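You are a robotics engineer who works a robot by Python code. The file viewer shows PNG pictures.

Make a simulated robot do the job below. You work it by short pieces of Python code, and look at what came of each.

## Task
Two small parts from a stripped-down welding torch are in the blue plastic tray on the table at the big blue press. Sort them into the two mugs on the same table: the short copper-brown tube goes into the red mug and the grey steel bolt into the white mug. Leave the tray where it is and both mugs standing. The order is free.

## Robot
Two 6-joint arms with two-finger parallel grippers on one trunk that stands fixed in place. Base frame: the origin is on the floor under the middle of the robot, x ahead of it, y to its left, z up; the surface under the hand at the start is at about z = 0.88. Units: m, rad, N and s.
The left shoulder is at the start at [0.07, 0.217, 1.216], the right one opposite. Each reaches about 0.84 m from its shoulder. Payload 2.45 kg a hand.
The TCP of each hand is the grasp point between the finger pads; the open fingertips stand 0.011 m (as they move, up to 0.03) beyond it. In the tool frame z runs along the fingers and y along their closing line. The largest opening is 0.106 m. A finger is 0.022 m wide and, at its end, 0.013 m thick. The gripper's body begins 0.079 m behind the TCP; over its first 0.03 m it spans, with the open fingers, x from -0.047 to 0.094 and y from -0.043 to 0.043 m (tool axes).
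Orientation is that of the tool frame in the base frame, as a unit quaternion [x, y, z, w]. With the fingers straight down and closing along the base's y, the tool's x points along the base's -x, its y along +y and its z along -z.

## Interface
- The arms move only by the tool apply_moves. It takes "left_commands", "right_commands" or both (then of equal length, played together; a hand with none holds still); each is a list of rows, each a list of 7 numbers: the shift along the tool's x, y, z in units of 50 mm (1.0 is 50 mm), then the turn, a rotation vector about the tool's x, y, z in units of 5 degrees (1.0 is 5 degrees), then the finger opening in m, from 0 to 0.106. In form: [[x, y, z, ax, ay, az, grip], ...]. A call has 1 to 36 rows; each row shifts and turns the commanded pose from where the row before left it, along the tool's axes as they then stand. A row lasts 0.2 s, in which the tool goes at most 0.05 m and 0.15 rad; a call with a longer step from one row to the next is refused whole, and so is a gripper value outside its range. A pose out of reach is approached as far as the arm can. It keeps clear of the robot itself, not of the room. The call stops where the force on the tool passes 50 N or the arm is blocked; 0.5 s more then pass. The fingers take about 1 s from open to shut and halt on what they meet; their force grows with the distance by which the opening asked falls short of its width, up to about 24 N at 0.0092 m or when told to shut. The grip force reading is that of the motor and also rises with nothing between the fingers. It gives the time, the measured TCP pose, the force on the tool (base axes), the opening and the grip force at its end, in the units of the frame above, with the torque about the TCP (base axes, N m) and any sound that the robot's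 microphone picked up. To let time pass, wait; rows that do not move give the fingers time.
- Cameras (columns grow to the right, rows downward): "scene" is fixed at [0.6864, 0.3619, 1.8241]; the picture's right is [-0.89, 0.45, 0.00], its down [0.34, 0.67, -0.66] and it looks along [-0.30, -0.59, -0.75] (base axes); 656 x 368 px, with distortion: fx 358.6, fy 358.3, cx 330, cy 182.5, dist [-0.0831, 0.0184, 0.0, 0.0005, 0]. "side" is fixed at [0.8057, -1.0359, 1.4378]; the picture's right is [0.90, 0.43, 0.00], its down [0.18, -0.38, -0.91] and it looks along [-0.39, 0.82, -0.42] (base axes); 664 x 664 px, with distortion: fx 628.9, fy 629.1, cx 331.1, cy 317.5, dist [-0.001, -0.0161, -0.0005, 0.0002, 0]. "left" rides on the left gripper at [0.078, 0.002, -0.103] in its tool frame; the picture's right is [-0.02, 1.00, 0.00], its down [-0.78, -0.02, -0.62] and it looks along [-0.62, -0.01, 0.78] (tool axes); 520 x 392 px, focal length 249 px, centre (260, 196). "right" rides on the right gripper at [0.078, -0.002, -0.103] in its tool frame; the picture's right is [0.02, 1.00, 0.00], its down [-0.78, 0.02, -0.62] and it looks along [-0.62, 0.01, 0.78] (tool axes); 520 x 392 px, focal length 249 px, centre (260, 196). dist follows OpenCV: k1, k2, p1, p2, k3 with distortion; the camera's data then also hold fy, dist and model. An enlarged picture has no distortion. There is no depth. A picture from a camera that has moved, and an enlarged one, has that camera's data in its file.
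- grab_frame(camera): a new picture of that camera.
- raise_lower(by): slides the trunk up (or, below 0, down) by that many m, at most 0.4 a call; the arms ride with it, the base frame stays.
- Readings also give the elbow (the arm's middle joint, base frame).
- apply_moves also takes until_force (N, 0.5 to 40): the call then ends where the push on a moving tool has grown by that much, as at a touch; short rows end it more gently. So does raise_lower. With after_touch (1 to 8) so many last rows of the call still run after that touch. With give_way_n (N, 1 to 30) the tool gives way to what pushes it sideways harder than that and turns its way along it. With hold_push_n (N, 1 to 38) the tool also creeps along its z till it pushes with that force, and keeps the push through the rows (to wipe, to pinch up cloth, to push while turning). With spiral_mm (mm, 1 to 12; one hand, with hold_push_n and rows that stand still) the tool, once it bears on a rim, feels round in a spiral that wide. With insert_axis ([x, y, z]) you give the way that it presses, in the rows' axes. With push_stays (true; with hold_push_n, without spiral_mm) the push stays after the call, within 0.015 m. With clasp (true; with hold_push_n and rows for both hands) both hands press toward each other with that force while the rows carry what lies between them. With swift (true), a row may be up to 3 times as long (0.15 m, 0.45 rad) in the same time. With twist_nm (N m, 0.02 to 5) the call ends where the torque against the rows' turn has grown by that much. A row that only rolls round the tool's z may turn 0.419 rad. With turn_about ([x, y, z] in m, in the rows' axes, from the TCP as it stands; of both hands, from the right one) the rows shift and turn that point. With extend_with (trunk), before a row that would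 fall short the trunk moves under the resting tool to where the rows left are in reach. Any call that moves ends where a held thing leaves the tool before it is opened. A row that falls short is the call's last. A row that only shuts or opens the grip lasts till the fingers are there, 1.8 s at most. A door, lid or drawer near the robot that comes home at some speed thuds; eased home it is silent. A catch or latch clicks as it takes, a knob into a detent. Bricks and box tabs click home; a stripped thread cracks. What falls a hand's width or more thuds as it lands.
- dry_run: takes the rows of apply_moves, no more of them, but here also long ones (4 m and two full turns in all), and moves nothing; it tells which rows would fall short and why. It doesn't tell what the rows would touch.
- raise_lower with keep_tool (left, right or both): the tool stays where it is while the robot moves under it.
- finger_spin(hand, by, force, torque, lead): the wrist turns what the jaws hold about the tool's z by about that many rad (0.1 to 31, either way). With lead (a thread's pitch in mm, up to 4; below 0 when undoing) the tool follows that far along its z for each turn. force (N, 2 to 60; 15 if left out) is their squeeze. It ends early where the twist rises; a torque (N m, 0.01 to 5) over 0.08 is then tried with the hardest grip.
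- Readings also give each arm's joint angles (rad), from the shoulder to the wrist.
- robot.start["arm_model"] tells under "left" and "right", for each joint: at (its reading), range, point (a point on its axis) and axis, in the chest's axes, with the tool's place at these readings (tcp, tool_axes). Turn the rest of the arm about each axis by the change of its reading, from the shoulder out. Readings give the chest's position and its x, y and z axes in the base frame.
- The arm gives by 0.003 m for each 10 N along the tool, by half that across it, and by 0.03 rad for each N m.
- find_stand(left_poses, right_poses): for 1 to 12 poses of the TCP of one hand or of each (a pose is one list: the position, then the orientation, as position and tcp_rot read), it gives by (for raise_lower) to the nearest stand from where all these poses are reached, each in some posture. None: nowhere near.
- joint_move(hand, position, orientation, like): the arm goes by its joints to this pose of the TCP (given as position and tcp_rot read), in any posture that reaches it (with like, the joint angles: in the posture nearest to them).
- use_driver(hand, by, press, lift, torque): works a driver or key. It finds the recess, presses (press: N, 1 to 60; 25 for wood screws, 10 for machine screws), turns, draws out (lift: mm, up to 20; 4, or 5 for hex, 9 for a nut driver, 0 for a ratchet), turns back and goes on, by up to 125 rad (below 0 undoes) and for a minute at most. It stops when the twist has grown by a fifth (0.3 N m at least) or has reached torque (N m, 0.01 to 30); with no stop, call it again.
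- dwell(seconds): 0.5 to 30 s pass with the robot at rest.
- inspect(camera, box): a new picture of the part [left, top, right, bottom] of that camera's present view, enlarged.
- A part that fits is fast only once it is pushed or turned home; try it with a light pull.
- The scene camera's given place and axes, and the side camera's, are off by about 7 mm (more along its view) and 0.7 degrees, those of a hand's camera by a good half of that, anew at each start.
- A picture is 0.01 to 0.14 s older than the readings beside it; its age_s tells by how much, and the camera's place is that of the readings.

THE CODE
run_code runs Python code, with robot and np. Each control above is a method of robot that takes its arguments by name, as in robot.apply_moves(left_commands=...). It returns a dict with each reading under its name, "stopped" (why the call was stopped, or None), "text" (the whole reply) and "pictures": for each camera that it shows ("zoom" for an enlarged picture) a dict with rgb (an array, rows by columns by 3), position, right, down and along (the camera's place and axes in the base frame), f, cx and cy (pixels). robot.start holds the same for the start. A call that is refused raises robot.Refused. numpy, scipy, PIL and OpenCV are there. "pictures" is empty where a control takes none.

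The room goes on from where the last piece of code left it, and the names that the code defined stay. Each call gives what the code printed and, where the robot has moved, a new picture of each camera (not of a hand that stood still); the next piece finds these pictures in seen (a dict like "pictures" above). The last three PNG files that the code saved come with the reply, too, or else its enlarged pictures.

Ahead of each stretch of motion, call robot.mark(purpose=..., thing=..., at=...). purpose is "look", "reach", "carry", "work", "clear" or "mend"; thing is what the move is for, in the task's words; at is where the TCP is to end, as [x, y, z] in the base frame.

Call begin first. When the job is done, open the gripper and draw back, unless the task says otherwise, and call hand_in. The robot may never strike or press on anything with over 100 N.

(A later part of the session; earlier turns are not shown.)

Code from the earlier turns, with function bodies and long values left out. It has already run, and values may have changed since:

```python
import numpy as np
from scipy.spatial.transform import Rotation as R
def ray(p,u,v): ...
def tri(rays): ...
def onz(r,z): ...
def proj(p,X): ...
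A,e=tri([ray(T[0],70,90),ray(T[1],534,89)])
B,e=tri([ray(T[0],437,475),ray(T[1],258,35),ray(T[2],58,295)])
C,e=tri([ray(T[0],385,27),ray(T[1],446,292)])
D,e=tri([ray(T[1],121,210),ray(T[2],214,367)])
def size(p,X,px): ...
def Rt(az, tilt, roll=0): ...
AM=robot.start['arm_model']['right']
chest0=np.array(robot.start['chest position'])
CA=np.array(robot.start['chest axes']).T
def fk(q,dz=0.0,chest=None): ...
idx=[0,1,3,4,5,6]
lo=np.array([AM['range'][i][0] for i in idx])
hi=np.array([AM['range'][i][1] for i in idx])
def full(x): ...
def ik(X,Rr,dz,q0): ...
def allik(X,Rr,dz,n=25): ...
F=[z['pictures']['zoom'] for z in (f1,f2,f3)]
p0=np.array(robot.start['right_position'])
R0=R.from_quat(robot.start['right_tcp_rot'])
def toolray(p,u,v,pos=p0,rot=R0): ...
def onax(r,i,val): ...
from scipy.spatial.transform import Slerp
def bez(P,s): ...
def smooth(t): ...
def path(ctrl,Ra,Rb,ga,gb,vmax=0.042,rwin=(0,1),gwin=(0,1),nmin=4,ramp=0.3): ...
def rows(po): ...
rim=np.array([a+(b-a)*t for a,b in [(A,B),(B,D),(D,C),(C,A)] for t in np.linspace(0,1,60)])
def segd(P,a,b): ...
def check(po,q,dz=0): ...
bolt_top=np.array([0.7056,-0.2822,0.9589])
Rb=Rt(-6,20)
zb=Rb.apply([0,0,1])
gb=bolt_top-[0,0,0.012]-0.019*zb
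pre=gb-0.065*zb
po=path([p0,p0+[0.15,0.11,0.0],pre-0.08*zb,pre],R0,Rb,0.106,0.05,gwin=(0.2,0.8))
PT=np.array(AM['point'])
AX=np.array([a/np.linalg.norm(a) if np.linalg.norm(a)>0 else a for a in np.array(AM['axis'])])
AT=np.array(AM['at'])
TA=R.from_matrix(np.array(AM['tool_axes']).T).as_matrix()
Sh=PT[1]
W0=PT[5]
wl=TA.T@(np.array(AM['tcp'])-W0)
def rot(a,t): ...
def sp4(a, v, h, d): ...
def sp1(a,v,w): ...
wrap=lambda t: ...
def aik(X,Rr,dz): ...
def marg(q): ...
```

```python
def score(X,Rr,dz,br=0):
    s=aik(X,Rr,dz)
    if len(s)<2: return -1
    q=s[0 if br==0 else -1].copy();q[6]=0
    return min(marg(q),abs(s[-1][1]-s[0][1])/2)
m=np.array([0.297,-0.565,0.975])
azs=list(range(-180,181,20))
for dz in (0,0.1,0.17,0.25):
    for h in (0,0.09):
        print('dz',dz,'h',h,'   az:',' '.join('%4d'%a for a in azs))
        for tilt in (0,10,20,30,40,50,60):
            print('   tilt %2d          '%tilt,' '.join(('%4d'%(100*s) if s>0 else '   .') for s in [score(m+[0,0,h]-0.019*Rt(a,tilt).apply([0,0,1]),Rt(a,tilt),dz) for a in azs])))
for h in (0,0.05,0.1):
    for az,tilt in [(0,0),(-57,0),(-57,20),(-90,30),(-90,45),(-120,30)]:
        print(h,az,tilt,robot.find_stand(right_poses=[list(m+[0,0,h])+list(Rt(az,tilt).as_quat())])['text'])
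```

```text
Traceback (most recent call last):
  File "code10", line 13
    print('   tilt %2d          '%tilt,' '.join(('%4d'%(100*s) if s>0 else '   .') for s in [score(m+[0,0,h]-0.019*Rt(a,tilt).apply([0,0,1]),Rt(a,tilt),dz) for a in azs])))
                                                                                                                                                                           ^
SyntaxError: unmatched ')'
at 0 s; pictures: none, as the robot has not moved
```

```python
def score(X,Rr,dz,br=0):
    s=aik(X,Rr,dz)
    if len(s)<2: return -1
    q=s[0 if br==0 else -1].copy();q[6]=0
    return min(marg(q),abs(s[-1][1]-s[0][1])/2)
m=np.array([0.297,-0.565,0.968])
azs=list(range(-180,181,20))
def fmt(l): return ' '.join(('%4d'%(100*s) if s>0 else '   .') for s in l)
for dz in (0,0.1,0.17,0.25):
    for h in (0,0.09):
        print('dz %.2f h %.2f az:'%(dz,h),' '.join('%4d'%a for a in azs))
        for tilt in (0,10,20,30,40,50,60):
            print('   tilt %2d        '%tilt,fmt([score(m+[0,0,h]-0.019*Rt(a,tilt).apply([0,0,1]),Rt(a,tilt),dz) for a in azs]))
for h in (0.02,0.06,0.11):
    for az,tilt in [(0,0),(-57,0),(-57,20),(-90,30),(-90,45),(-120,30)]:
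        print(h,az,tilt,robot.find_stand(right_poses=[list(m+[0,0,h])+list(Rt(az,tilt).as_quat())])['text'])
```

```text
dz 0.00 h 0.00 az: -180 -160 -140 -120 -100  -80  -60  -40  -20    0   20   40   60   80  100  120  140  160  180
   tilt  0            .    .    .    .    .    .    .    .    .    .    .    .    .    .    .    .    .    .    .
   tilt 10            .    .    .    .    .    .    .    .    .    .    .    .    .    .    .    .    .    .    .
   tilt 20            .    .    .    .    .    .    .    .    .    .    .    .    .    .    .    .    .    .    .
   tilt 30            .    .    .    .    .    .    .    .    .    .    .    .    .    .    .    .    .    1    .
   tilt 40            .    .    .    .    .    .    .    .    .    .    .    .    .    .    .    .    .    .    .
   tilt 50            .    .    .    .    .    .    .    .    .    .    .    .    .    .    .    .    .    .    .
   tilt 60            .    .    .    .    .    .    .    .    .    .    .    .    .    .    .    .    .    .    .
dz 0.00 h 0.09 az: -180 -160 -140 -120 -100  -80  -60  -40  -20    0   20   40   60   80  100  120  140  160  180
   tilt  0            .    .    .    .    .    .    .    .    .    .    .    .    .    .    .    .    .    .    .
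   tilt 10            .    .    .    .    .    .    .    .    .    .    .    .    .    .    .    .    .    .    .
   tilt 20            .    .    .    .    .    .    .    .    .    .    .    .    .    .    .    .    .    .    .
   tilt 30            .    .    .    .    .    .    .    .    .    .    .    .    .    .    .    .    .    .    .
   tilt 40            .    .    .    .    .    .    .    .    .    .    .    .    .    .    .    .    .    .    .
   tilt 50            .    .    .    .    .    .    .    .    .    .    .    .    .    .    .    .    .    .    .
   tilt 60            .    .    .    .    .    .    .    .    .    .    .    .    .    .    .    .    .    .    .
dz 0.10 h 0.00 az: -180 -160 -140 -120 -100  -80  -60  -40  -20    0   20   40   60   80  100  120  140  160  180
   tilt  0            .    .    .    .    .    .    .    .    .    .    .    .    .    .    .    .    .    .    .
   tilt 10            .    .    .    .    .    .    .    .    .    .    .    .    .    .    .    .    .    .    .
   tilt 20            .    .    .    .    .    .    .    .    .    .    .    .    .    .    .    .    .    .    .
   tilt 30            .    5    .    .    .    .    .    .    .    .    .    .    .    .    .   16    5    .    .
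   tilt 40            .    .    .   18    .    .    .    .    .    .    .    .    .    .   15    .    .    .    .
   tilt 50            .    .    .    .    .    .    .    .    .    .    .    .    .   23    .    .    .    .    .
   tilt 60            .    .    .    .    4    .    .    .    .    .    .    .    .    .    .    .    .    .    .
dz 0.10 h 0.09 az: -180 -160 -140 -120 -100  -80  -60  -40  -20    0   20   40   60   80  100  120  140  160  180
   tilt  0            .    .    .    .    .    .    .    .    .    .    .    .    .    .    .    .    .    .    .
   tilt 10            .    .    .    .    .    .    .    .    .    .    .    .    .    .    .    .    .    .    .
   tilt 20            .    .    .    .    .    .    .    .    .    .    .    .    .    .    .    .    .    .    .
   tilt 30            .    .    .    .    .    .    .    .    .    .    .    .    .    .    .    .    .    .    .
   tilt 40            .    .    .    .    .    .    .    .    .    .    .    .    .    .    .    .    .    .    .
   tilt 50            .    .    .    .    .    .    .    .    .    .    .    .    .    .    .    .    .    .    .
   tilt 60            .    .    .    .    .    .    .    .    .    .    .    .    .    6    .    .    .    .    .
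dz 0.17 h 0.00 az: -180 -160 -140 -120 -100  -80  -60  -40  -20    0   20   40   60   80  100  120  140  160  180
   tilt  0            .    .    .    .    .    .    .    .    .    .    .    .    .    .    .    .    .    .    .
   tilt 10            .    .    .    .    .    .    .    .    .    .    .    .    .    .    .    .    .    .    .
   tilt 20           32   25    .    .    .    .    .    .    .    .    .    .    .    .    .   10   27   33   32
   tilt 30            3    7   18   27    .    .    .    .    .    .    .    .    .    .   31   20    8    3    3
   tilt 40            .    .    .   13   32    .    .    .    .    .    .    .    .   33   12    .    .    .    .
   tilt 50            .    .    .    3   24   23    .    .    .    .    .    .   28   11    .    .    .    .    .
   tilt 60            .    .    .    2   22   47    .    .    .    .    .    .   25    .    .    .    .    .    .
dz 0.17 h 0.09 az: -180 -160 -140 -120 -100  -80  -60  -40  -20    0   20   40   60   80  100  120  140  160  180
   tilt  0            .    .    .    .    .    .    .    .    .    .    .    .    .    .    .    .    .    .    .
   tilt 10            .    .    .    .    .    .    .    .    .    .    .    .    .    .    .    .    .    .    .
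   tilt 20            .    .    .    .    .    .    .    .    .    .    .    .    .    .    .    .    .    .    .
   tilt 30            .    8    .    .    .    .    .    .    .    .    .    .    .    .    .    .    6    .    .
   tilt 40            .    .    .    .    .    .    .    .    .    .    .    .    .    .   19    .    .    .    .
   tilt 50            .    .    .    .    .    .    .    .    .    .    .    .    .   13    .    .    .    .    .
   tilt 60            .    .    .    .    0    .    .    .    .    .    .    .    .    .    .    .    .    .    .
dz 0.25 h 0.00 az: -180 -160 -140 -120 -100  -80  -60  -40  -20    0   20   40   60   80  100  120  140  160  180
   tilt  0            .    .    .    .    .    .    .    .    .    .    .    .    .    .    .    .    .    .    .
   tilt 10           43   41   36   28   11    .    .    .    .    .    .    .    .   17   29   36   40   43   43
   tilt 20           35   39   47   50   36    .    .    .    .    .    .    .   15   35   46   48   40   36   35
   tilt 30           17   20   27   40   58   35    .    .    .    .    .    .   34   49   38   27   21   18   17
   tilt 40           12   10   16   28   48   52   22    .    .    .    .   13   49    .    .    .    .    .   12
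   tilt 50            .   10   12   24   43   58   33    6    .    .    .   23    .    .    .    .    .    .    .
   tilt 60            .    .   12   23   44   64   40   19    7   11    .   38    .    .    .    .    .    .    .
dz 0.25 h 0.09 az: -180 -160 -140 -120 -100  -80  -60  -40  -20    0   20   40   60   80  100  120  140  160  180
   tilt  0            .    .    .    .    .    .    .    .    .    .    .    .    .    .    .    .    .    .    .
   tilt 10            .    .    .    .    .    .    .    .    .    .    .    .    .    .    .    .    .    .    .
   tilt 20           27   16    .    .    .    .    .    .    .    .    .    .    .    .    .    .   20   27   27
   tilt 30            1    6   19   15    .    .    .    .    .    .    .    .    .    .   25   20    7    2    1
   tilt 40            .    .    .   12   18    .    .    .    .    .    .    .    .   28   12    .    .    .    .
   tilt 50            .    .    .    1   22    .    .    .    .    .    .    .   15   12    .    .    .    .    .
   tilt 60            .    .    .    .   19   44    .    .    .    .    .    .   29    .    .    .    .    .    .
0.02 0 0 by: None
0.02 -57 0 by: None
0.02 -57 20 by: -0.4
0.02 -90 30 by: -0.4
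0.02 -90 45 by: 0.2
0.02 -120 30 by: 0.2
0.06 0 0 by: None
0.06 -57 0 by: None
0.06 -57 20 by: -0.4
0.06 -90 30 by: -0.4
0.06 -90 45 by: -0.4
0.06 -120 30 by: None
0.11 0 0 by: None
0.11 -57 0 by: None
0.11 -57 20 by: -0.3
0.11 -90 30 by: -0.3
0.11 -90 45 by: -0.3
0.11 -120 30 by: None
at 0 s; pictures: scene, side
```

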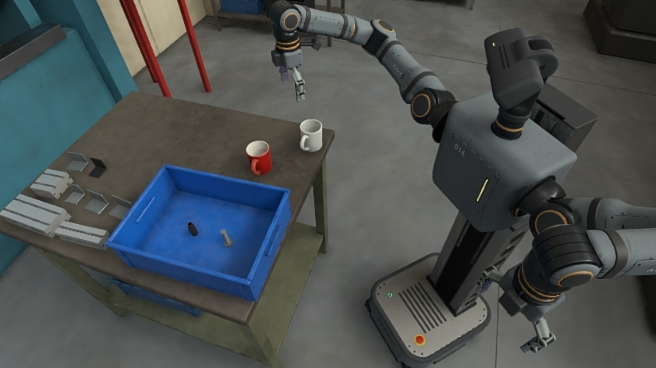

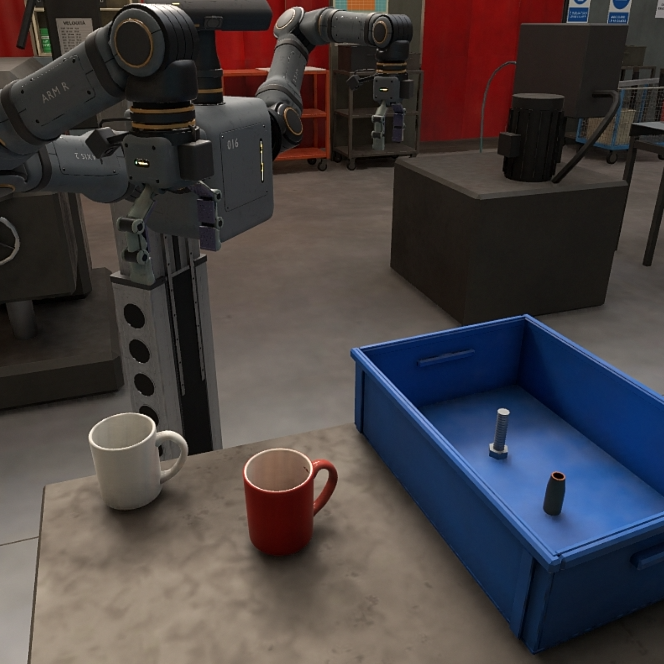

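```python
print('tube grasp')
for az in (-12,-6):
  for tilt in (34,36,38,40,42):
    Rg=Rt(az,tilt);X=np.array([0.7905,-0.3665,0.921])-0.019*Rg.apply([0,0,1])
    s=aik(X,Rg,0);print(az,tilt,X,s[0].round(2) if s else None,robot.find_stand(right_poses=[list(X)+list(Rg.as_quat())])['text'])
print('red')
azs=list(range(-100,41,20))
for dz in (0.1,0.125,0.15):
    for h in (0,0.07):
        print('dz %.2f h %.2f az:'%(dz,h),' '.join('%4d'%a for a in azs))
        for tilt in (0,5,10,15,20):
            print('   tilt %2d        '%tilt,fmt([score(np.array([0.506,-0.543,0.968+h])-0.019*Rt(a,tilt).apply([0,0,1]),Rt(a,tilt),dz) for a in azs]))
print('white')
azs=list(range(-170,-89,10))
for h in (0.09,0.1,0.11):
    print('dz %.2f h %.2f az:'%(0.248,h),' '.join('%4d'%a for a in azs))
    for tilt in (20,22,24,26,28,30,33,36):
        print('   tilt %2d        '%tilt,fmt([score(m+[0,0,h]-0.019*Rt(a,tilt).apply([0,0,1]),Rt(a,tilt),0.248) for a in azs]))
Rw=Rt(-140,26);print(aik(m+[0,0,0.09]-0.019*Rw.apply([0,0,1]),Rw,0.248),aik(m-0.019*Rw.apply([0,0,1]),Rw,0.248))
print('bolt')
for az in (-6,-30,-45,-60):
    Rg=Rt(az,26);X=bolt_top-[0,0,0.012]-0.019*Rg.apply([0,0,1]);s=aik(X,Rg,0.125);print(az,s[0].round(2) if s else None)
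Rg=Rt(-9,41);zg=Rg.apply([0,0,1]);gt=np.array([0.7905,-0.3665,0.921])-0.019*zg
pre1=gt-0.17*zg;qe=aik(pre1,Rg,0)[0];qs=np.array(robot.start['right_joint angles']);print(pre1,qe)
mugs=np.array([[0.297,-0.565,0.985],[0.506,-0.543,0.983]])
for t in np.linspace(0,1,11):
    X,ax,P=fk(qs+(qe-qs)*t);print(X.round(3),ax[:,2].round(2),'elbow',P[3].round(2),'mug gap %.3f rim gap %.3f %.3f'%(segd(mugs,P[3],P[5])-0.09,segd(rim,P[3],P[5])-0.04,segd(rim,P[5],X+0.03*ax[:,2])-0.05))
```

```text
tube grasp
-12 34 [ 0.7801 -0.3643  0.9368] [ 1.1   0.21  0.    0.57  0.07 -1.08  0.04] by: None
-12 36 [ 0.7796 -0.3642  0.9364] [ 1.04  0.21  0.    0.66  0.08 -1.08  0.04] by: None
-12 38 [ 0.7791 -0.3641  0.936 ] [ 0.99  0.22  0.    0.73  0.09 -1.07  0.05] by: -0.1
-12 40 [ 0.7786 -0.364   0.9356] [ 0.95  0.22  0.    0.79  0.09 -1.05  0.06] by: -0.1
-12 42 [ 0.7781 -0.3639  0.9351] [ 0.91  0.22  0.    0.84  0.09 -1.03  0.07] by: -0.1
-6 34 [ 0.7799 -0.3654  0.9368] [ 1.11  0.23  0.    0.55  0.16 -1.08 -0.11] by: None
-6 36 [ 0.7794 -0.3653  0.9364] [ 1.05  0.24  0.    0.65  0.18 -1.08 -0.1 ] by: None
-6 38 [ 0.7789 -0.3653  0.936 ] [ 1.    0.24  0.    0.72  0.19 -1.07 -0.09] by: -0.1
-6 40 [ 0.7784 -0.3652  0.9356] [ 0.95  0.25  0.    0.78  0.2  -1.05 -0.08] by: -0.1
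-6 42 [ 0.7779 -0.3652  0.9351] [ 0.91  0.25  0.    0.83  0.21 -1.03 -0.08] by: -0.1
red
dz 0.10 h 0.00 az: -100  -80  -60  -40  -20    0   20   40
   tilt  0           20   20   20   20   20   20   21   21
   tilt  5           19   22   25   28   29   30   29   27
   tilt 10           18   23   30   36   41   42   40   35
   tilt 15           17   25   35   46   54   53   53   43
   tilt 20           16   26   39   56   46   42   46   52
dz 0.10 h 0.07 az: -100  -80  -60  -40  -20    0   20   40
   tilt  0            5    5    5    5    5    5    5    5
   tilt  5            4    7   10   12   14   15   14   12
   tilt 10            2    8   15   22   27   28   26   21
   tilt 15            1    9   20   32   43   42   42   30
   tilt 20            0   10   25   45   29   23   32   41
dz 0.12 h 0.00 az: -100  -80  -60  -40  -20    0   20   40
   tilt  0           26   26   26   26   26   26   26   26
   tilt  5           25   28   30   33   35   35   34   32
   tilt 10           24   29   35   41   45   47   44   39
   tilt 15           23   30   40   50   58   58   57   47
   tilt 20           22   31   44   60   52   48   52   56
dz 0.12 h 0.07 az: -100  -80  -60  -40  -20    0   20   40
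   tilt  0           11   11   11   11   11   11   11   11
   tilt  5            9   12   15   18   20   20   20   18
   tilt 10            8   14   20   27   32   34   31   26
   tilt 15            7   15   25   37   47   45   46   35
   tilt 20            6   16   30   49   34   29   36   46
dz 0.15 h 0.00 az: -100  -80  -60  -40  -20    0   20   40
   tilt  0           32   32   32   32   32   32   32   32
   tilt  5           31   33   36   38   40   40   39   38
   tilt 10           30   35   41   46   50   51   49   44
   tilt 15           29   36   45   55   62   63   60   51
   tilt 20           28   37   50   64   59   55   57   59
dz 0.15 h 0.07 az: -100  -80  -60  -40  -20    0   20   40
   tilt  0           16   16   16   16   16   16   16   16
   tilt  5           15   18   21   23   25   26   25   23
   tilt 10           13   19   26   32   37   38   36   31
   tilt 15           12   20   31   42   51   49   50   40
   tilt 20           11   21   35   53   41   36   42   49
white
dz 0.25 h 0.09 az: -170 -160 -150 -140 -130 -120 -110 -100  -90
   tilt 20           21   13    .    .    .    .    .    .    .
   tilt 22           31   27   17    .    .    .    .    .    .
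   tilt 24           22   27   29   16    .    .    .    .    .
   tilt 26           15   19   25   28    4    .    .    .    .
   tilt 28            8   12   18   26   24    .    .    .    .
   tilt 30            3    6   11   19   30   11    .    .    .
   tilt 33            .    .    3   10   19   32    .    .    .
   tilt 36            .    .    .    3   11   22   24    .    .
dz 0.25 h 0.10 az: -170 -160 -150 -140 -130 -120 -110 -100  -90
   tilt 20           11    .    .    .    .    .    .    .    .
   tilt 22           26   19    .    .    .    .    .    .    .
   tilt 24           23   29   21    .    .    .    .    .    .
   tilt 26           15   19   27   19    .    .    .    .    .
   tilt 28            8   12   18   28   10    .    .    .    .
   tilt 30            2    5   11   19   26    .    .    .    .
   tilt 33            .    .    2    9   20   22    .    .    .
   tilt 36            .    .    .    2   10   23    .    .    .
dz 0.25 h 0.11 az: -170 -160 -150 -140 -130 -120 -110 -100  -90
   tilt 20            .    .    .    .    .    .    .    .    .
   tilt 22           18    .    .    .    .    .    .    .    .
   tilt 24           25   23    8    .    .    .    .    .    .
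   tilt 26           15   20   25    .    .    .    .    .    .
   tilt 28            7   12   19   23    .    .    .    .    .
   tilt 30            1    5   11   21   15    .    .    .    .
   tilt 33            .    .    1    9   21    .    .    .    .
   tilt 36            .    .    .    1   10   26    .    .    .
[array([-0.3367,  1.2831,  0.    ,  1.6756,  1.0016, -1.6474,  2.5779]), array([-0.7996,  1.8587,  0.    ,  1.6756,  1.4976, -1.153 ,  2.7428])] [array([-0.153 ,  0.8741,  0.    ,  1.4472,  0.5728, -1.6632,  2.3689]), array([-1.3481,  2.2676,  0.    ,  1.4472,  1.9301, -0.674 ,  2.7069])]
bolt
-6 [ 0.69  0.11  0.    1.06  0.07 -1.29  0.05]
-30 [ 0.74  0.03  0.    0.97 -0.2  -1.32  0.52]
-45 [-1.45 -3.13  0.    0.83  2.56 -0.61  1.24]
-60 [-1.58 -3.1   0.    0.56  2.6  -0.85  1.42]
[ 0.668  -0.3471  1.0636] [ 0.7101  0.3553  0.      1.6253  0.2528 -1.6239  0.1326]
[ 0.368 -0.508  1.201] [ 0.  0. -1.] elbow [ 0.07 -0.51  1.28] mug gap 0.279 rim gap 0.427 0.235
[ 0.397 -0.517  1.172] [ 0.08 -0.01 -1.  ] elbow [ 0.09 -0.51  1.25] mug gap 0.240 rim gap 0.401 0.208
[ 0.428 -0.52   1.145] [ 0.15 -0.02 -0.99] elbow [ 0.11 -0.51  1.21] mug gap 0.201 rim gap 0.371 0.178
[ 0.461 -0.516  1.121] [ 0.23 -0.03 -0.97] elbow [ 0.13 -0.51  1.17] mug gap 0.164 rim gap 0.339 0.145
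[ 0.494 -0.507  1.099] [ 0.3  -0.03 -0.95] elbow [ 0.15 -0.5   1.14] mug gap 0.130 rim gap 0.305 0.110
[ 0.527 -0.492  1.082] [ 0.37 -0.04 -0.93] elbow [ 0.17 -0.48  1.11] mug gap 0.104 rim gap 0.269 0.072
[ 0.56  -0.472  1.068] [ 0.43 -0.05 -0.9 ] elbow [ 0.2  -0.45  1.09] mug gap 0.088 rim gap 0.232 0.032
[ 0.591 -0.447  1.059] [ 0.49 -0.07 -0.87] elbow [ 0.22 -0.43  1.06] mug gap 0.086 rim gap 0.195 -0.008
[ 0.62  -0.417  1.055] [ 0.55 -0.08 -0.83] elbow [ 0.24 -0.39  1.05] mug gap 0.099 rim gap 0.159 -0.030
[ 0.646 -0.384  1.057] [ 0.6  -0.09 -0.8 ] elbow [ 0.26 -0.36  1.03] mug gap 0.125 rim gap 0.127 0.004
[ 0.668 -0.347  1.064] [ 0.65 -0.1  -0.75] elbow [ 0.27 -0.32  1.03] mug gap 0.159 rim gap 0.104 0.046
at 0 s; pictures: scene, side
```

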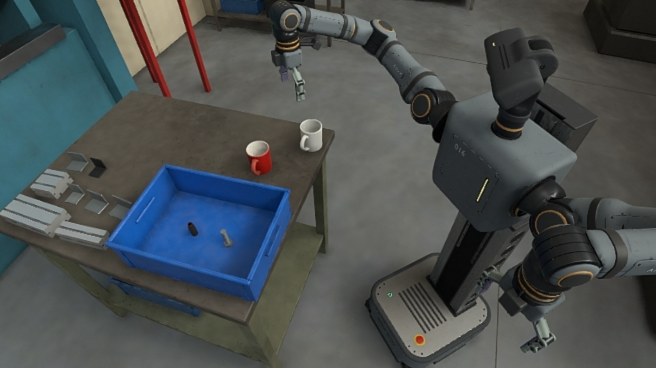

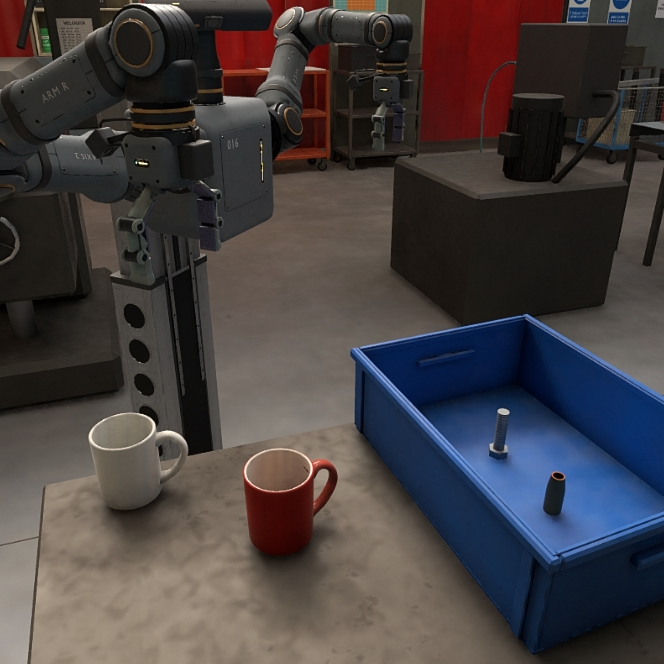

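```python
Sw=CA@Sh+chest0
for r in (0.58,0.59,0.60,0.61,0.618):
    d=np.array([0.7,-0.7,0.1]);d/=np.linalg.norm(d)
    X=Sw+r*d-[0,0,0.217]
    print(r,robot.dry_run(right_commands=rows(path([p0,X],R0,R0,0.106,0.106)))['text'])
pre1=np.array([0.675,-0.348,1.125]);qe=aik(pre1,Rg,0)[0];print(pre1,qe)
def handpts(X,ax,w):
    tip=0.03 if w<0.07 else 0.012
    L=[[x,s*(w/2+y),z] for s in(-1,1) for x in(-0.014,0.014) for y,z in[(0,tip),(0.013,tip),(0.02,tip-0.033),(0.02,tip-0.064)]]
    L+=[[x,y,z] for x in(-0.047,0,0.04) for y in(-0.04,0,0.04) for z in(-0.079,-0.11,-0.15,-0.2)]
    L+=[[x,y,z] for x,z in[(0.075,-0.097),(0.094,-0.105),(0.105,-0.125)] for y in(-0.018,0.018)]
    return X+np.array(L)@ax.T
def gap(P,Q): return np.linalg.norm(P[:,None]-Q[None],axis=2).min()
for t in np.linspace(0,1,11):
    X,ax,P=fk(qs+(qe-qs)*t);H=handpts(X,ax,0.106);print(X.round(3),'low %.3f'%H[:,2].min(),'mug gap %.3f rim gap %.3f %.3f'%(segd(mugs,P[3],P[5])-0.09,segd(rim,P[3],P[5])-0.04,gap(H,rim)))
```

```text
0.58 every row is in reach
0.59 every row is in reach
0.6 every row is in reach
0.61 every row is in reach
0.618 every row is in reach
[ 0.675 -0.348  1.125] [ 0.8764  0.3361  0.      1.5645  0.2316 -1.7305  0.1003]
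[ 0.368 -0.508  1.201] low 1.189 mug gap 0.279 rim gap 0.427 0.250
[ 0.396 -0.519  1.177] low 1.164 mug gap 0.241 rim gap 0.405 0.226
[ 0.426 -0.523  1.155] low 1.140 mug gap 0.203 rim gap 0.380 0.199
[ 0.459 -0.521  1.136] low 1.120 mug gap 0.166 rim gap 0.350 0.169
[ 0.493 -0.513  1.12 ] low 1.103 mug gap 0.133 rim gap 0.318 0.138
[ 0.528 -0.499  1.108] low 1.091 mug gap 0.106 rim gap 0.283 0.108
[ 0.562 -0.478  1.1  ] low 1.083 mug gap 0.091 rim gap 0.246 0.080
[ 0.594 -0.453  1.098] low 1.080 mug gap 0.090 rim gap 0.209 0.068
[ 0.625 -0.422  1.102] low 1.084 mug gap 0.106 rim gap 0.174 0.081
[ 0.652 -0.387  1.11 ] low 1.092 mug gap 0.134 rim gap 0.144 0.082
[ 0.675 -0.348  1.125] low 1.107 mug gap 0.171 rim gap 0.123 0.100
at 0 s; pictures: scene, side
```

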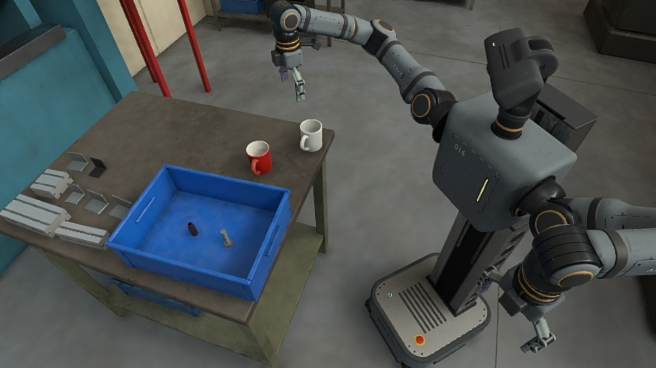

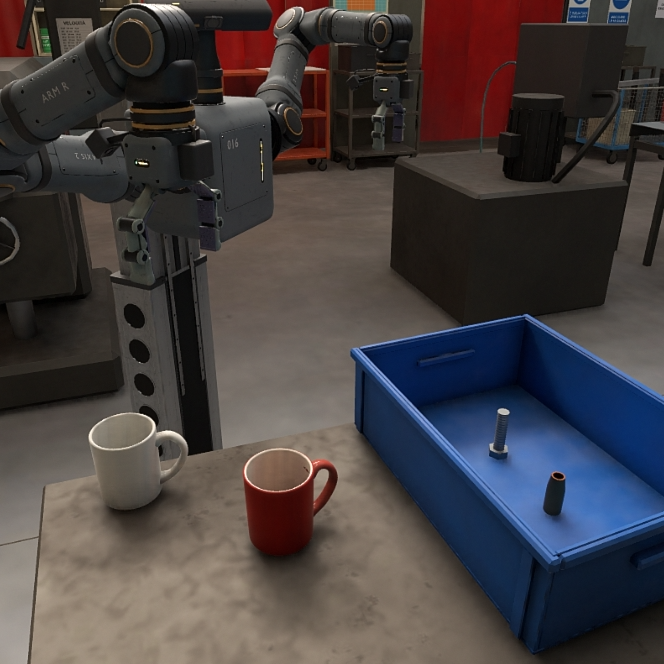

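```python
Rg=Rt(-10,40);zg=Rg.apply([0,0,1]);pre1=np.array([0.672,-0.347,1.12]);qe=aik(pre1,Rg,0)[0]
robot.mark(purpose='reach',thing='short copper-brown tube',at=[0.779,-0.364,0.936])
r1=robot.joint_move(hand='right',position=list(pre1),orientation=list(Rg.as_quat()),like=list(qe))
print(r1['text'])
```

```text
Traceback (most recent call last):
  File "code14", line 4, in <module>
    r1=robot.joint_move(hand='right',position=list(pre1),orientation=list(Rg.as_quat()),like=list(qe))
Refused: it found no way there; nothing moved
at 0 s; pictures: scene, side
```

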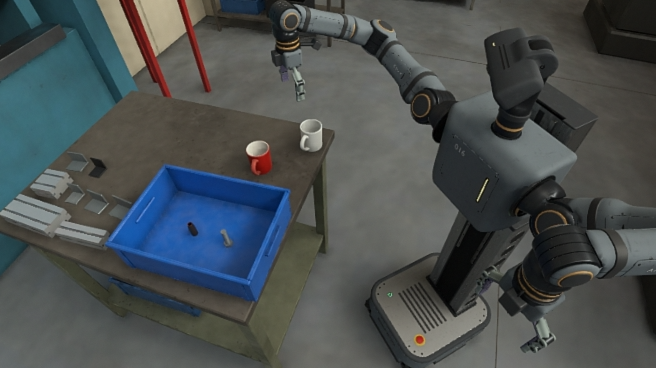

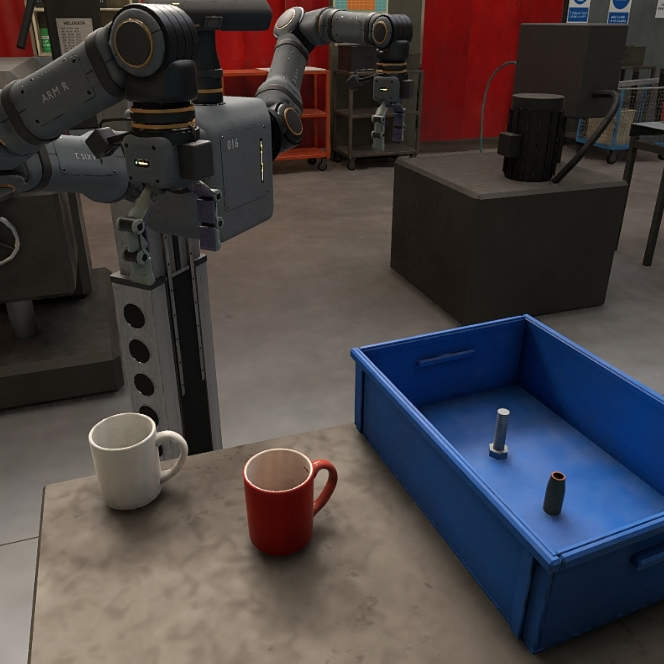

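```python
for X,Rr in [(pre1,Rg),(np.array([0.68,-0.35,1.17]),Rg),(np.array([0.72,-0.355,1.13]),Rg),(np.array([0.66,-0.42,1.15]),Rg),(np.array([0.779,-0.364,0.936]),Rg)]:
    print(X,aik(X,Rr,0)[0].round(2),robot.dry_run(right_commands=rows([(p0,R0,0.106),(X,Rr,0.106)]))['text'],'|',robot.find_stand(right_poses=[list(X)+list(Rr.as_quat())])['text'])
print(Rg.as_quat(),qe)
```

```text
[ 0.672 -0.347  1.12 ] [ 0.87  0.33  0.    1.57  0.21 -1.75  0.11] right hand would fall short: row 1 (row 1: joint 2 at its end (1 is at the shoulder); short by 0.097 m and 0.192 rad; another posture of the arm reaches the last pose; with extend_with the robot looks for a place from which the rows are in reach) | by: 0.0
[ 0.68 -0.35  1.17] [ 1.02  0.31  0.    1.48  0.19 -1.81  0.08] right hand would fall short: row 1 (row 1: joint 2 at its end (1 is at the shoulder); short by 0.114 m and 0.227 rad; another posture of the arm reaches the last pose; with extend_with the robot looks for a place from which the rows are in reach) | by: 0.0
[ 0.72  -0.355  1.13 ] [ 1.03  0.28  0.    1.29  0.15 -1.63  0.05] right hand would fall short: row 1 (row 1: joint 2 at its end (1 is at the shoulder); short by 0.144 m and 0.262 rad; another posture of the arm reaches the last pose; with extend_with the robot looks for a place from which the rows are in reach) | by: 0.1
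[ 0.66 -0.42  1.15] [ 0.93  0.53  0.    1.49  0.41 -1.74  0.07] right hand would fall short: row 1 (row 1: joint 2 at its end (1 is at the shoulder); short by 0.019 m and 0.035 rad; another posture of the arm reaches the last pose; with extend_with the robot looks for a place from which the rows are in reach) | by: 0.0
[ 0.779 -0.364  0.936] [ 0.95  0.23  0.    0.79  0.12 -1.05  0.01] right hand would fall short: row 1 (row 1: joint 2 at its end (1 is at the shoulder); short by 0.202 m and 0.279 rad; another posture of the arm reaches the last pose; with extend_with the robot looks for a place from which the rows are in reach) | by: -0.1
[ 0.0819  0.9361 -0.0298  0.3407] [ 0.8702  0.328   0.      1.5685  0.2142 -1.7468  0.1136]
at 0 s; pictures: scene, side
```

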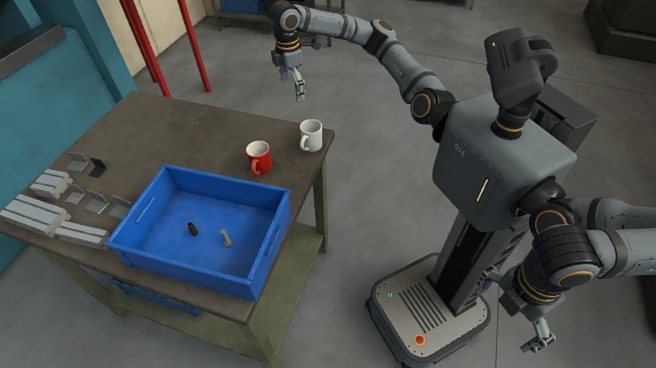

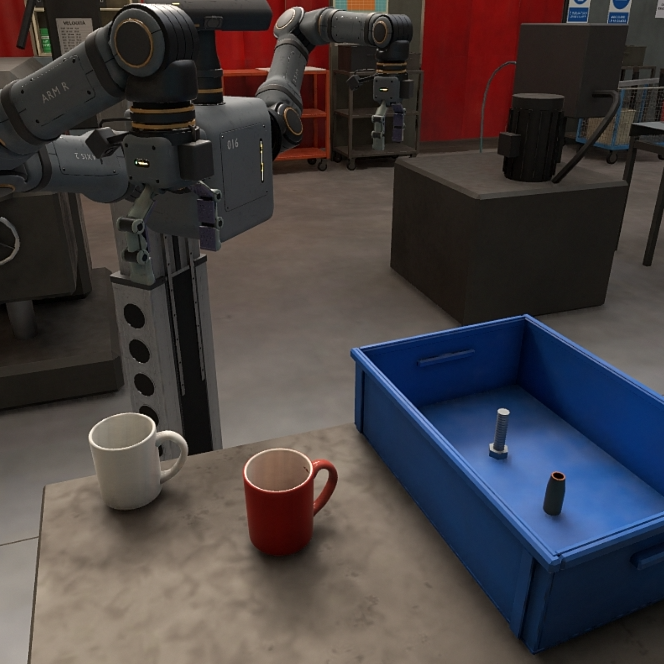

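```python
r1=None
for X in ([0.69,-0.35,1.13],[0.68,-0.35,1.16],[0.71,-0.355,1.15],[0.68,-0.39,1.14],[0.66,-0.42,1.15]):
    X=np.array(X);qe=aik(X,Rg,0)[0]
    for kw in (dict(like=[float(v) for v in qe]),{}):
        try:
            r1=robot.joint_move(hand='right',position=X.tolist(),orientation=Rg.as_quat().tolist(),**kw);break
        except robot.Refused as e: print(X,bool(kw),e)
    if r1: break
if r1: print(X,r1['text'])
```

```text
[ 0.69 -0.35  1.13] True it found no way there; nothing moved
[ 0.69 -0.35  1.13] False it found no way there; nothing moved
[ 0.68 -0.35  1.16] True it found no way there; nothing moved
[ 0.68 -0.35  1.16] False it found no way there; nothing moved
[ 0.71  -0.355  1.15 ] True it found no way there; nothing moved
[ 0.71  -0.355  1.15 ] False it found no way there; nothing moved
[ 0.68 -0.39  1.14] True it found no way there; nothing moved
[ 0.68 -0.39  1.14] False it found no way there; nothing moved
[ 0.66 -0.42  1.15] True it found no way there; nothing moved
[ 0.66 -0.42  1.15] False it found no way there; nothing moved
at 0 s; pictures: scene, side
```

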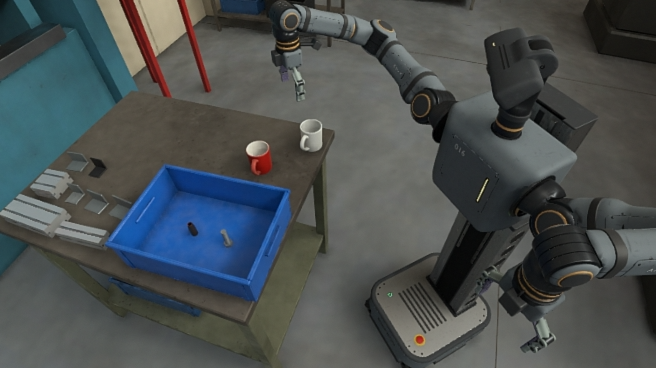

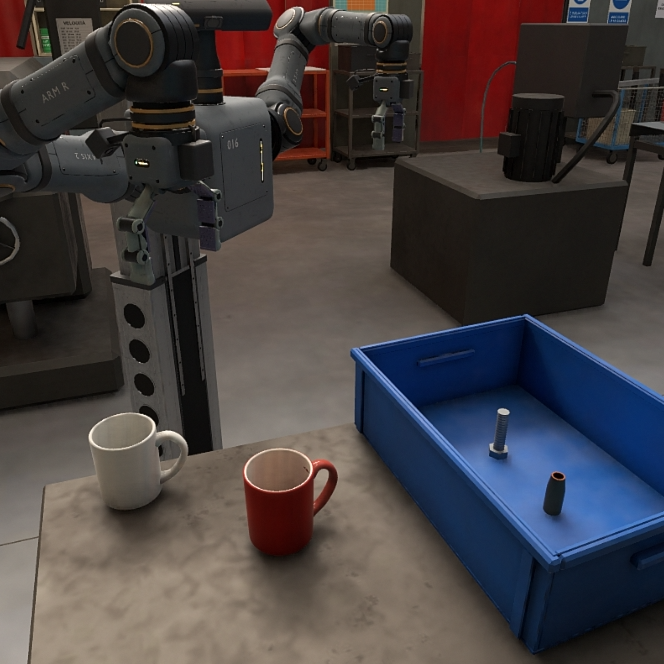

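```python
qs0=aik(p0,R0,0)[-1];qe=aik(pre1,Rg,0)[0]
for n in (10,12,14,16,20,30):
    po=[]
    for t in np.linspace(0,1,n+1):
        X,ax,P=fk(qs0+(qe-qs0)*t);po.append((X,R.from_matrix(ax),0.106))
    print(n,robot.dry_run(right_commands=rows(po))['text'])
for t in np.linspace(0,0.5,11):
    X,ax,P=fk(qs0+(qe-qs0)*t);print(round(t,2),X,[q.round(2) for q in aik(X,R.from_matrix(ax),0)])
```

```text
10 every row is in reach
12 every row is in reach
14 every row is in reach
16 right hand would fall short: row 3 (row 3: the arm can't take that pose from this posture; short by 0.011 m and 0.035 rad; another posture of the arm reaches the last pose; with extend_with the robot looks for a place from which the rows are in reach)
20 right hand would fall short: row 3 (row 3: the arm can't take that pose from this posture; short by 0.009 m and 0.017 rad; another posture of the arm reaches the last pose; with extend_with the robot looks for a place from which the rows are in reach)
30 every row is in reach
0.0 [ 0.3696 -0.5084  1.1988] [array([ 0.77,  1.35,  0.  ,  1.66,  1.44, -2.36,  0.12]), array([ 0.4 ,  1.79,  0.  ,  1.66,  1.83, -1.95,  0.09])]
0.05 [ 0.3826 -0.5148  1.1866] [array([ 0.67,  1.42,  0.  ,  1.65,  1.48, -2.22,  0.11]), array([ 0.42,  1.72,  0.  ,  1.65,  1.75, -1.94,  0.09])]
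0.1 [ 0.3964 -0.5197  1.1746] [array([ 0.58,  1.5 ,  0.  ,  1.65,  1.53, -2.07,  0.1 ]), array([ 0.45,  1.65,  0.  ,  1.65,  1.67, -1.93,  0.1 ])]
0.15 [ 0.4109 -0.523   1.163 ] [array([ 0.47,  1.57,  0.  ,  1.65,  1.58, -1.93,  0.1 ]), array([ 0.47,  1.57,  0.  ,  1.65,  1.59, -1.92,  0.1 ])]
0.2 [ 0.426  -0.5247  1.1519] [array([ 0.5 ,  1.5 ,  0.  ,  1.64,  1.51, -1.91,  0.1 ]), array([ 0.37,  1.64,  0.  ,  1.64,  1.64, -1.78,  0.1 ])]
0.25 [ 0.4417 -0.5248  1.1415] [array([ 0.52,  1.43,  0.  ,  1.64,  1.42, -1.9 ,  0.1 ]), array([ 0.27,  1.72,  0.  ,  1.64,  1.7 , -1.64,  0.1 ])]
0.3 [ 0.4579 -0.5232  1.1318] [array([ 0.54,  1.35,  0.  ,  1.63,  1.34, -1.89,  0.1 ]), array([ 0.17,  1.79,  0.  ,  1.63,  1.76, -1.49,  0.11])]
0.35 [ 0.4745 -0.52    1.1229] [array([ 0.57,  1.28,  0.  ,  1.63,  1.26, -1.88,  0.1 ]), array([ 0.07,  1.86,  0.  ,  1.63,  1.82, -1.36,  0.12])]
0.4 [ 0.4914 -0.5152  1.115 ] [array([ 0.59,  1.21,  0.  ,  1.62,  1.18, -1.87,  0.1 ]), array([-0.02,  1.93,  0.  ,  1.62,  1.88, -1.23,  0.13])]
0.45 [ 0.5084 -0.5088  1.1081] [array([ 0.61,  1.13,  0.  ,  1.62,  1.1 , -1.86,  0.1 ]), array([-0.1 ,  2.01,  0.  ,  1.62,  1.94, -1.11,  0.14])]
0.5 [ 0.5255 -0.5008  1.1024] [array([ 0.64,  1.06,  0.  ,  1.61,  1.02, -1.85,  0.1 ]), array([-0.18,  2.08,  0.  ,  1.61,  2.  , -0.99,  0.15])]
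at 0 s; pictures: scene, side
```

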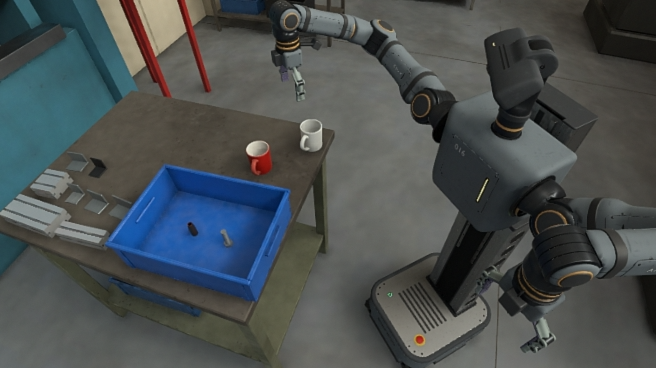

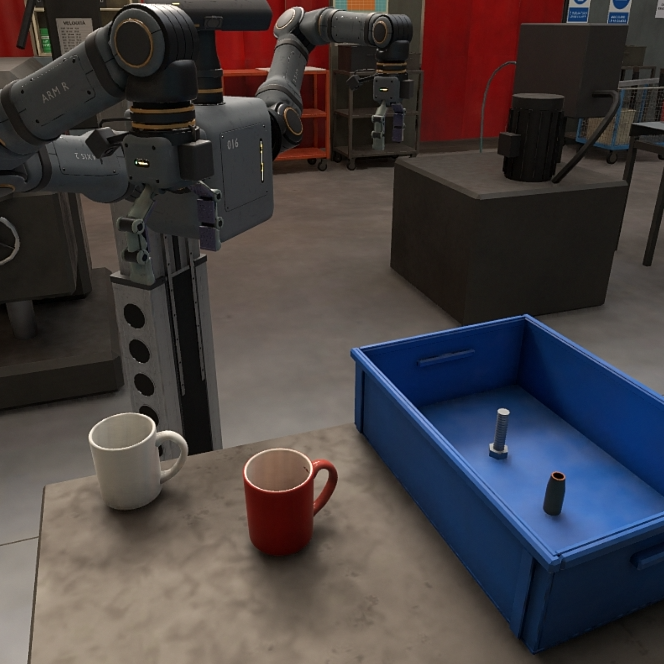

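```python
def st(r): return np.array(r['right_position']),R.from_quat(r['right_tcp_rot'])
def show(r):
    print('stopped',r['stopped']);print('\n'.join(l for l in r['text'].split('\n') if not l.startswith('left_')))
po=[]
for t in np.linspace(0,1,15):
    X,ax,P=fk(qs0+(qe-qs0)*t);po.append((X,R.from_matrix(ax),0.106-0.05*float(np.clip((t-0.5)/0.4,0,1))))
rw=rows(po)
robot.mark(purpose='reach',thing='short copper-brown tube',at=[0.779,-0.364,0.936])
r1=robot.apply_moves(right_commands=rw[:7]);show(r1)
if r1['stopped'] is None and r1['right_joint angles'][1]<1.4 and np.linalg.norm(st(r1)[0]-po[7][0])<0.01:
    r1=robot.apply_moves(right_commands=rw[7:]);show(r1)
```

```text
stopped None
time_s: 2.9
right_position: [0.5253, -0.5006, 1.1032]
right_tcp_rot: [0.042, 0.981, -0.015, 0.19]
right_ft_force: [-0.2, 0.4, -0.3]
right_wrist_torque: [-0.02, -0.04, 0.02]
right_width: 0.1061
right_finger_force: 0.1
right_joint angles: [-0.15, 2.059, 0.0, 1.627, 1.974, -1.014, 0.166]
right_elbow: [0.1187, -0.4783, 1.3501]
right joints allow a turn about the tool's z of: [2.793, -3.142]
trunk travel left (down, up): [-0.689, 0.251]
chest position: [0.0025, -0.0012, 1.2168]
chest axes: [[1.0, 0.0, -0.0017], [0.0, 1.0, 0.0006], [0.0017, -0.0006, 1.0]]
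at 3 s; pictures: scene, right, side
```

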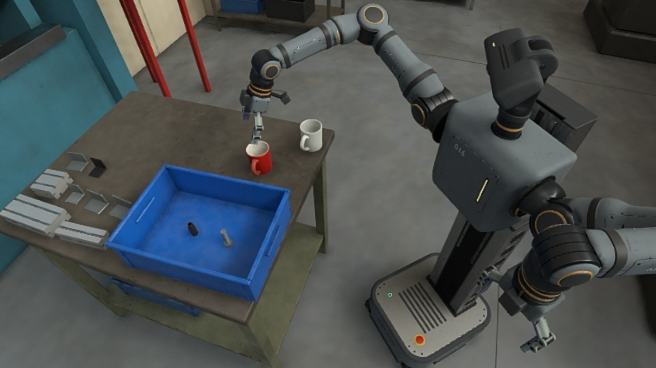

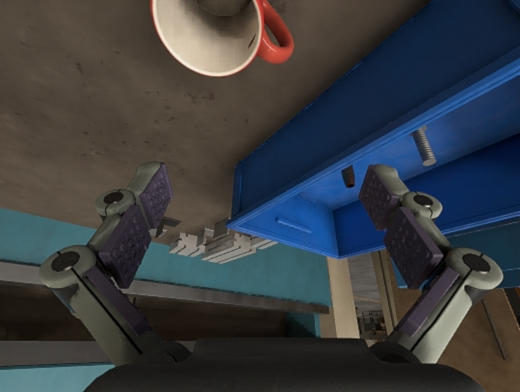

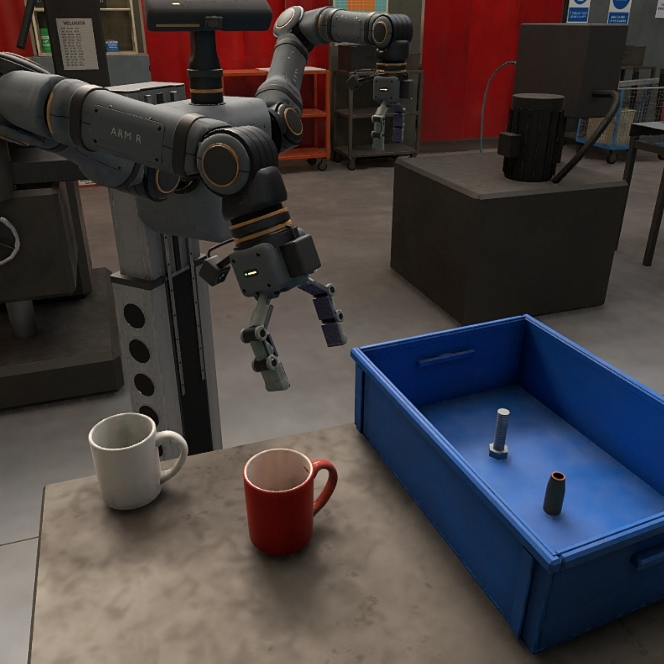

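```python
p1,R1=st(r1);q1=np.array(r1['right_joint angles'])
H1=[robot.inspect(camera='right',box=b)['pictures']['zoom'] for b in ([140,0,300,120],[330,110,450,200])]
S1=robot.inspect(camera='side',box=[200,240,360,400])['pictures']['zoom']
for t in np.linspace(0,1,11):
    X,ax,P=fk(q1+(qe-q1)*t);H=handpts(X,ax,0.106);print(X.round(3),'low %.3f'%H[:,2].min(),'mug gap %.3f rim gap %.3f %.3f'%(segd(mugs,P[3],P[5])-0.09,segd(rim,P[3],P[5])-0.04,gap(H,rim)))
```

```text
[ 0.523 -0.5    1.107] low 1.090 mug gap 0.245 rim gap 0.303 0.110
[ 0.517 -0.525  1.099] low 1.081 mug gap 0.231 rim gap 0.308 0.120
[ 0.517 -0.541  1.087] low 1.068 mug gap 0.201 rim gap 0.305 0.121
[ 0.524 -0.548  1.072] low 1.053 mug gap 0.169 rim gap 0.293 0.115
[ 0.538 -0.546  1.059] low 1.040 mug gap 0.136 rim gap 0.275 0.099
[ 0.557 -0.533  1.049] low 1.030 mug gap 0.106 rim gap 0.252 0.075
[ 0.581 -0.512  1.045] low 1.026 mug gap 0.085 rim gap 0.227 0.046
[ 0.608 -0.481  1.05 ] low 1.031 mug gap 0.080 rim gap 0.200 0.020
[ 0.633 -0.443  1.063] low 1.045 mug gap 0.095 rim gap 0.168 0.044
[ 0.656 -0.398  1.087] low 1.068 mug gap 0.126 rim gap 0.139 0.059
[ 0.672 -0.347  1.12 ] low 1.102 mug gap 0.173 rim gap 0.122 0.094
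at 3 s; pictures: 105_zoom.png, 106_zoom.png, 107_zoom.png
```

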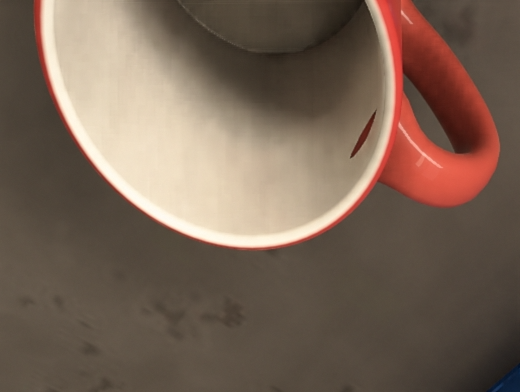

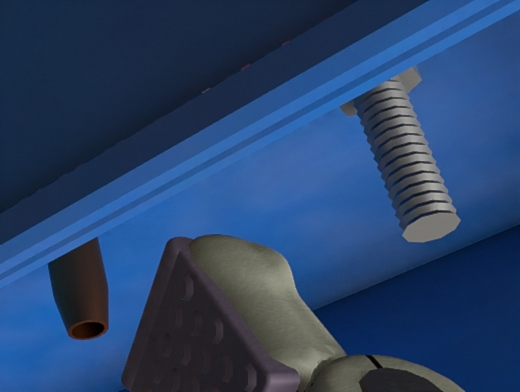

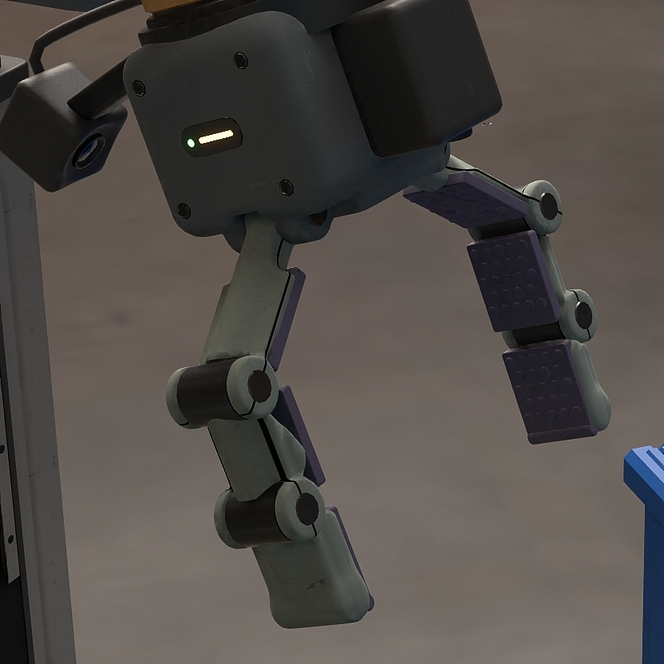

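```python
gt=np.array([0.779,-0.364,0.936]);res=[]
for x in (0.62,0.66,0.70,0.74):
  for y in (-0.35,-0.39,-0.43,-0.47):
    for z in (1.11,1.14,1.17,1.2):
      for tilt in (30,40):
        Rr=Rt(-10,tilt);s=aik([x,y,z],Rr,0)
        if not s or marg(s[0])<0.2: continue
        q=s[0];Xs=[];g=1
        for t in np.linspace(0,1,13):
            X,ax,P=fk(q1+(q-q1)*t);Xs.append(X);g=min(g,gap(handpts(X,ax,0.106),rim))
        Xs=np.array(Xs);L=np.linalg.norm(np.diff(Xs,axis=0),axis=1).sum()+np.linalg.norm(Xs[-1]-gt)
        res.append((round(L,3),x,y,z,tilt,round(Xs[0,2]-Xs[:,2].min(),3),round(g,3),round(marg(q),2)))
for r_ in sorted(r_ for r_ in res if r_[5]<0.042 and r_[6]>0.04)[:25]: print([float(v) for v in r_])
```

```text
[0.444, 0.62, -0.47, 1.11, 40.0, 0.024, 0.07, 0.4]
[0.45, 0.62, -0.43, 1.11, 40.0, 0.037, 0.053, 0.33]
[0.474, 0.62, -0.47, 1.14, 40.0, 0.008, 0.092, 0.33]
[0.478, 0.62, -0.43, 1.14, 40.0, 0.022, 0.075, 0.26]
[0.492, 0.66, -0.43, 1.11, 40.0, 0.038, 0.049, 0.36]
[0.498, 0.66, -0.47, 1.11, 40.0, 0.025, 0.065, 0.42]
[0.512, 0.62, -0.47, 1.17, 40.0, 0.0, 0.11, 0.26]
[0.524, 0.66, -0.43, 1.14, 40.0, 0.022, 0.071, 0.3]
[0.53, 0.66, -0.47, 1.14, 40.0, 0.008, 0.086, 0.36]
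[0.538, 0.66, -0.39, 1.14, 40.0, 0.036, 0.052, 0.25]
[0.547, 0.66, -0.43, 1.11, 30.0, 0.04, 0.049, 0.21]
[0.554, 0.7, -0.43, 1.11, 40.0, 0.039, 0.048, 0.43]
[0.563, 0.66, -0.47, 1.11, 30.0, 0.03, 0.064, 0.26]
[0.563, 0.66, -0.43, 1.17, 40.0, 0.008, 0.089, 0.25]
[0.57, 0.66, -0.47, 1.17, 40.0, 0.0, 0.107, 0.3]
[0.571, 0.7, -0.47, 1.11, 40.0, 0.029, 0.06, 0.48]
[0.589, 0.7, -0.43, 1.14, 40.0, 0.023, 0.07, 0.38]
[0.592, 0.7, -0.39, 1.14, 40.0, 0.036, 0.05, 0.34]
[0.599, 0.66, -0.47, 1.14, 30.0, 0.012, 0.088, 0.21]
[0.606, 0.7, -0.47, 1.14, 40.0, 0.011, 0.081, 0.43]
[0.617, 0.66, -0.47, 1.2, 40.0, 0.0, 0.11, 0.25]
[0.631, 0.7, -0.43, 1.17, 40.0, 0.007, 0.087, 0.34]
[0.633, 0.7, -0.39, 1.17, 40.0, 0.021, 0.07, 0.29]
[0.648, 0.7, -0.47, 1.17, 40.0, 0.0, 0.102, 0.39]
[0.654, 0.7, -0.35, 1.17, 40.0, 0.035, 0.054, 0.26]
at 3 s; pictures: none, as the robot has not moved
```

```python
robot.mark(purpose='reach',thing='short copper-brown tube',at=[0.779,-0.364,0.936])
r2=None
for X in ([0.635,-0.425,1.12],[0.62,-0.47,1.11],[0.66,-0.43,1.14],[0.62,-0.47,1.14],[0.66,-0.47,1.17]):
    X=np.array(X);qe=aik(X,Rg,0)[0]
    try:
        r2=robot.joint_move(hand='right',position=X.tolist(),orientation=Rg.as_quat().tolist(),like=[float(v) for v in qe]);break
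    except robot.Refused as e: print(X,e)
if r2: cmdX,cmdR=X,Rg;print(X);show(r2)
```

```text
[ 0.635 -0.425  1.12 ]
stopped None
time_s: 4.5
right_position: [0.6362, -0.425, 1.1193]
right_tcp_rot: [0.084, 0.937, -0.031, 0.339]
right_ft_force: [0.2, -0.5, 0.3]
right_wrist_torque: [0.01, 0.04, -0.03]
right_width: 0.1061
right_finger_force: 0.0
right_joint angles: [-0.443, 2.506, 0.0, 1.63, 2.136, -0.417, 0.492]
right_elbow: [0.1994, -0.3944, 1.418]
trunk travel left (down, up): [-0.689, 0.251]
chest position: [0.0026, -0.0011, 1.2168]
chest axes: [[1.0, 0.0, -0.0018], [0.0, 1.0, 0.0005], [0.0018, -0.0005, 1.0]]
at 4 s; pictures: scene, right, side
```

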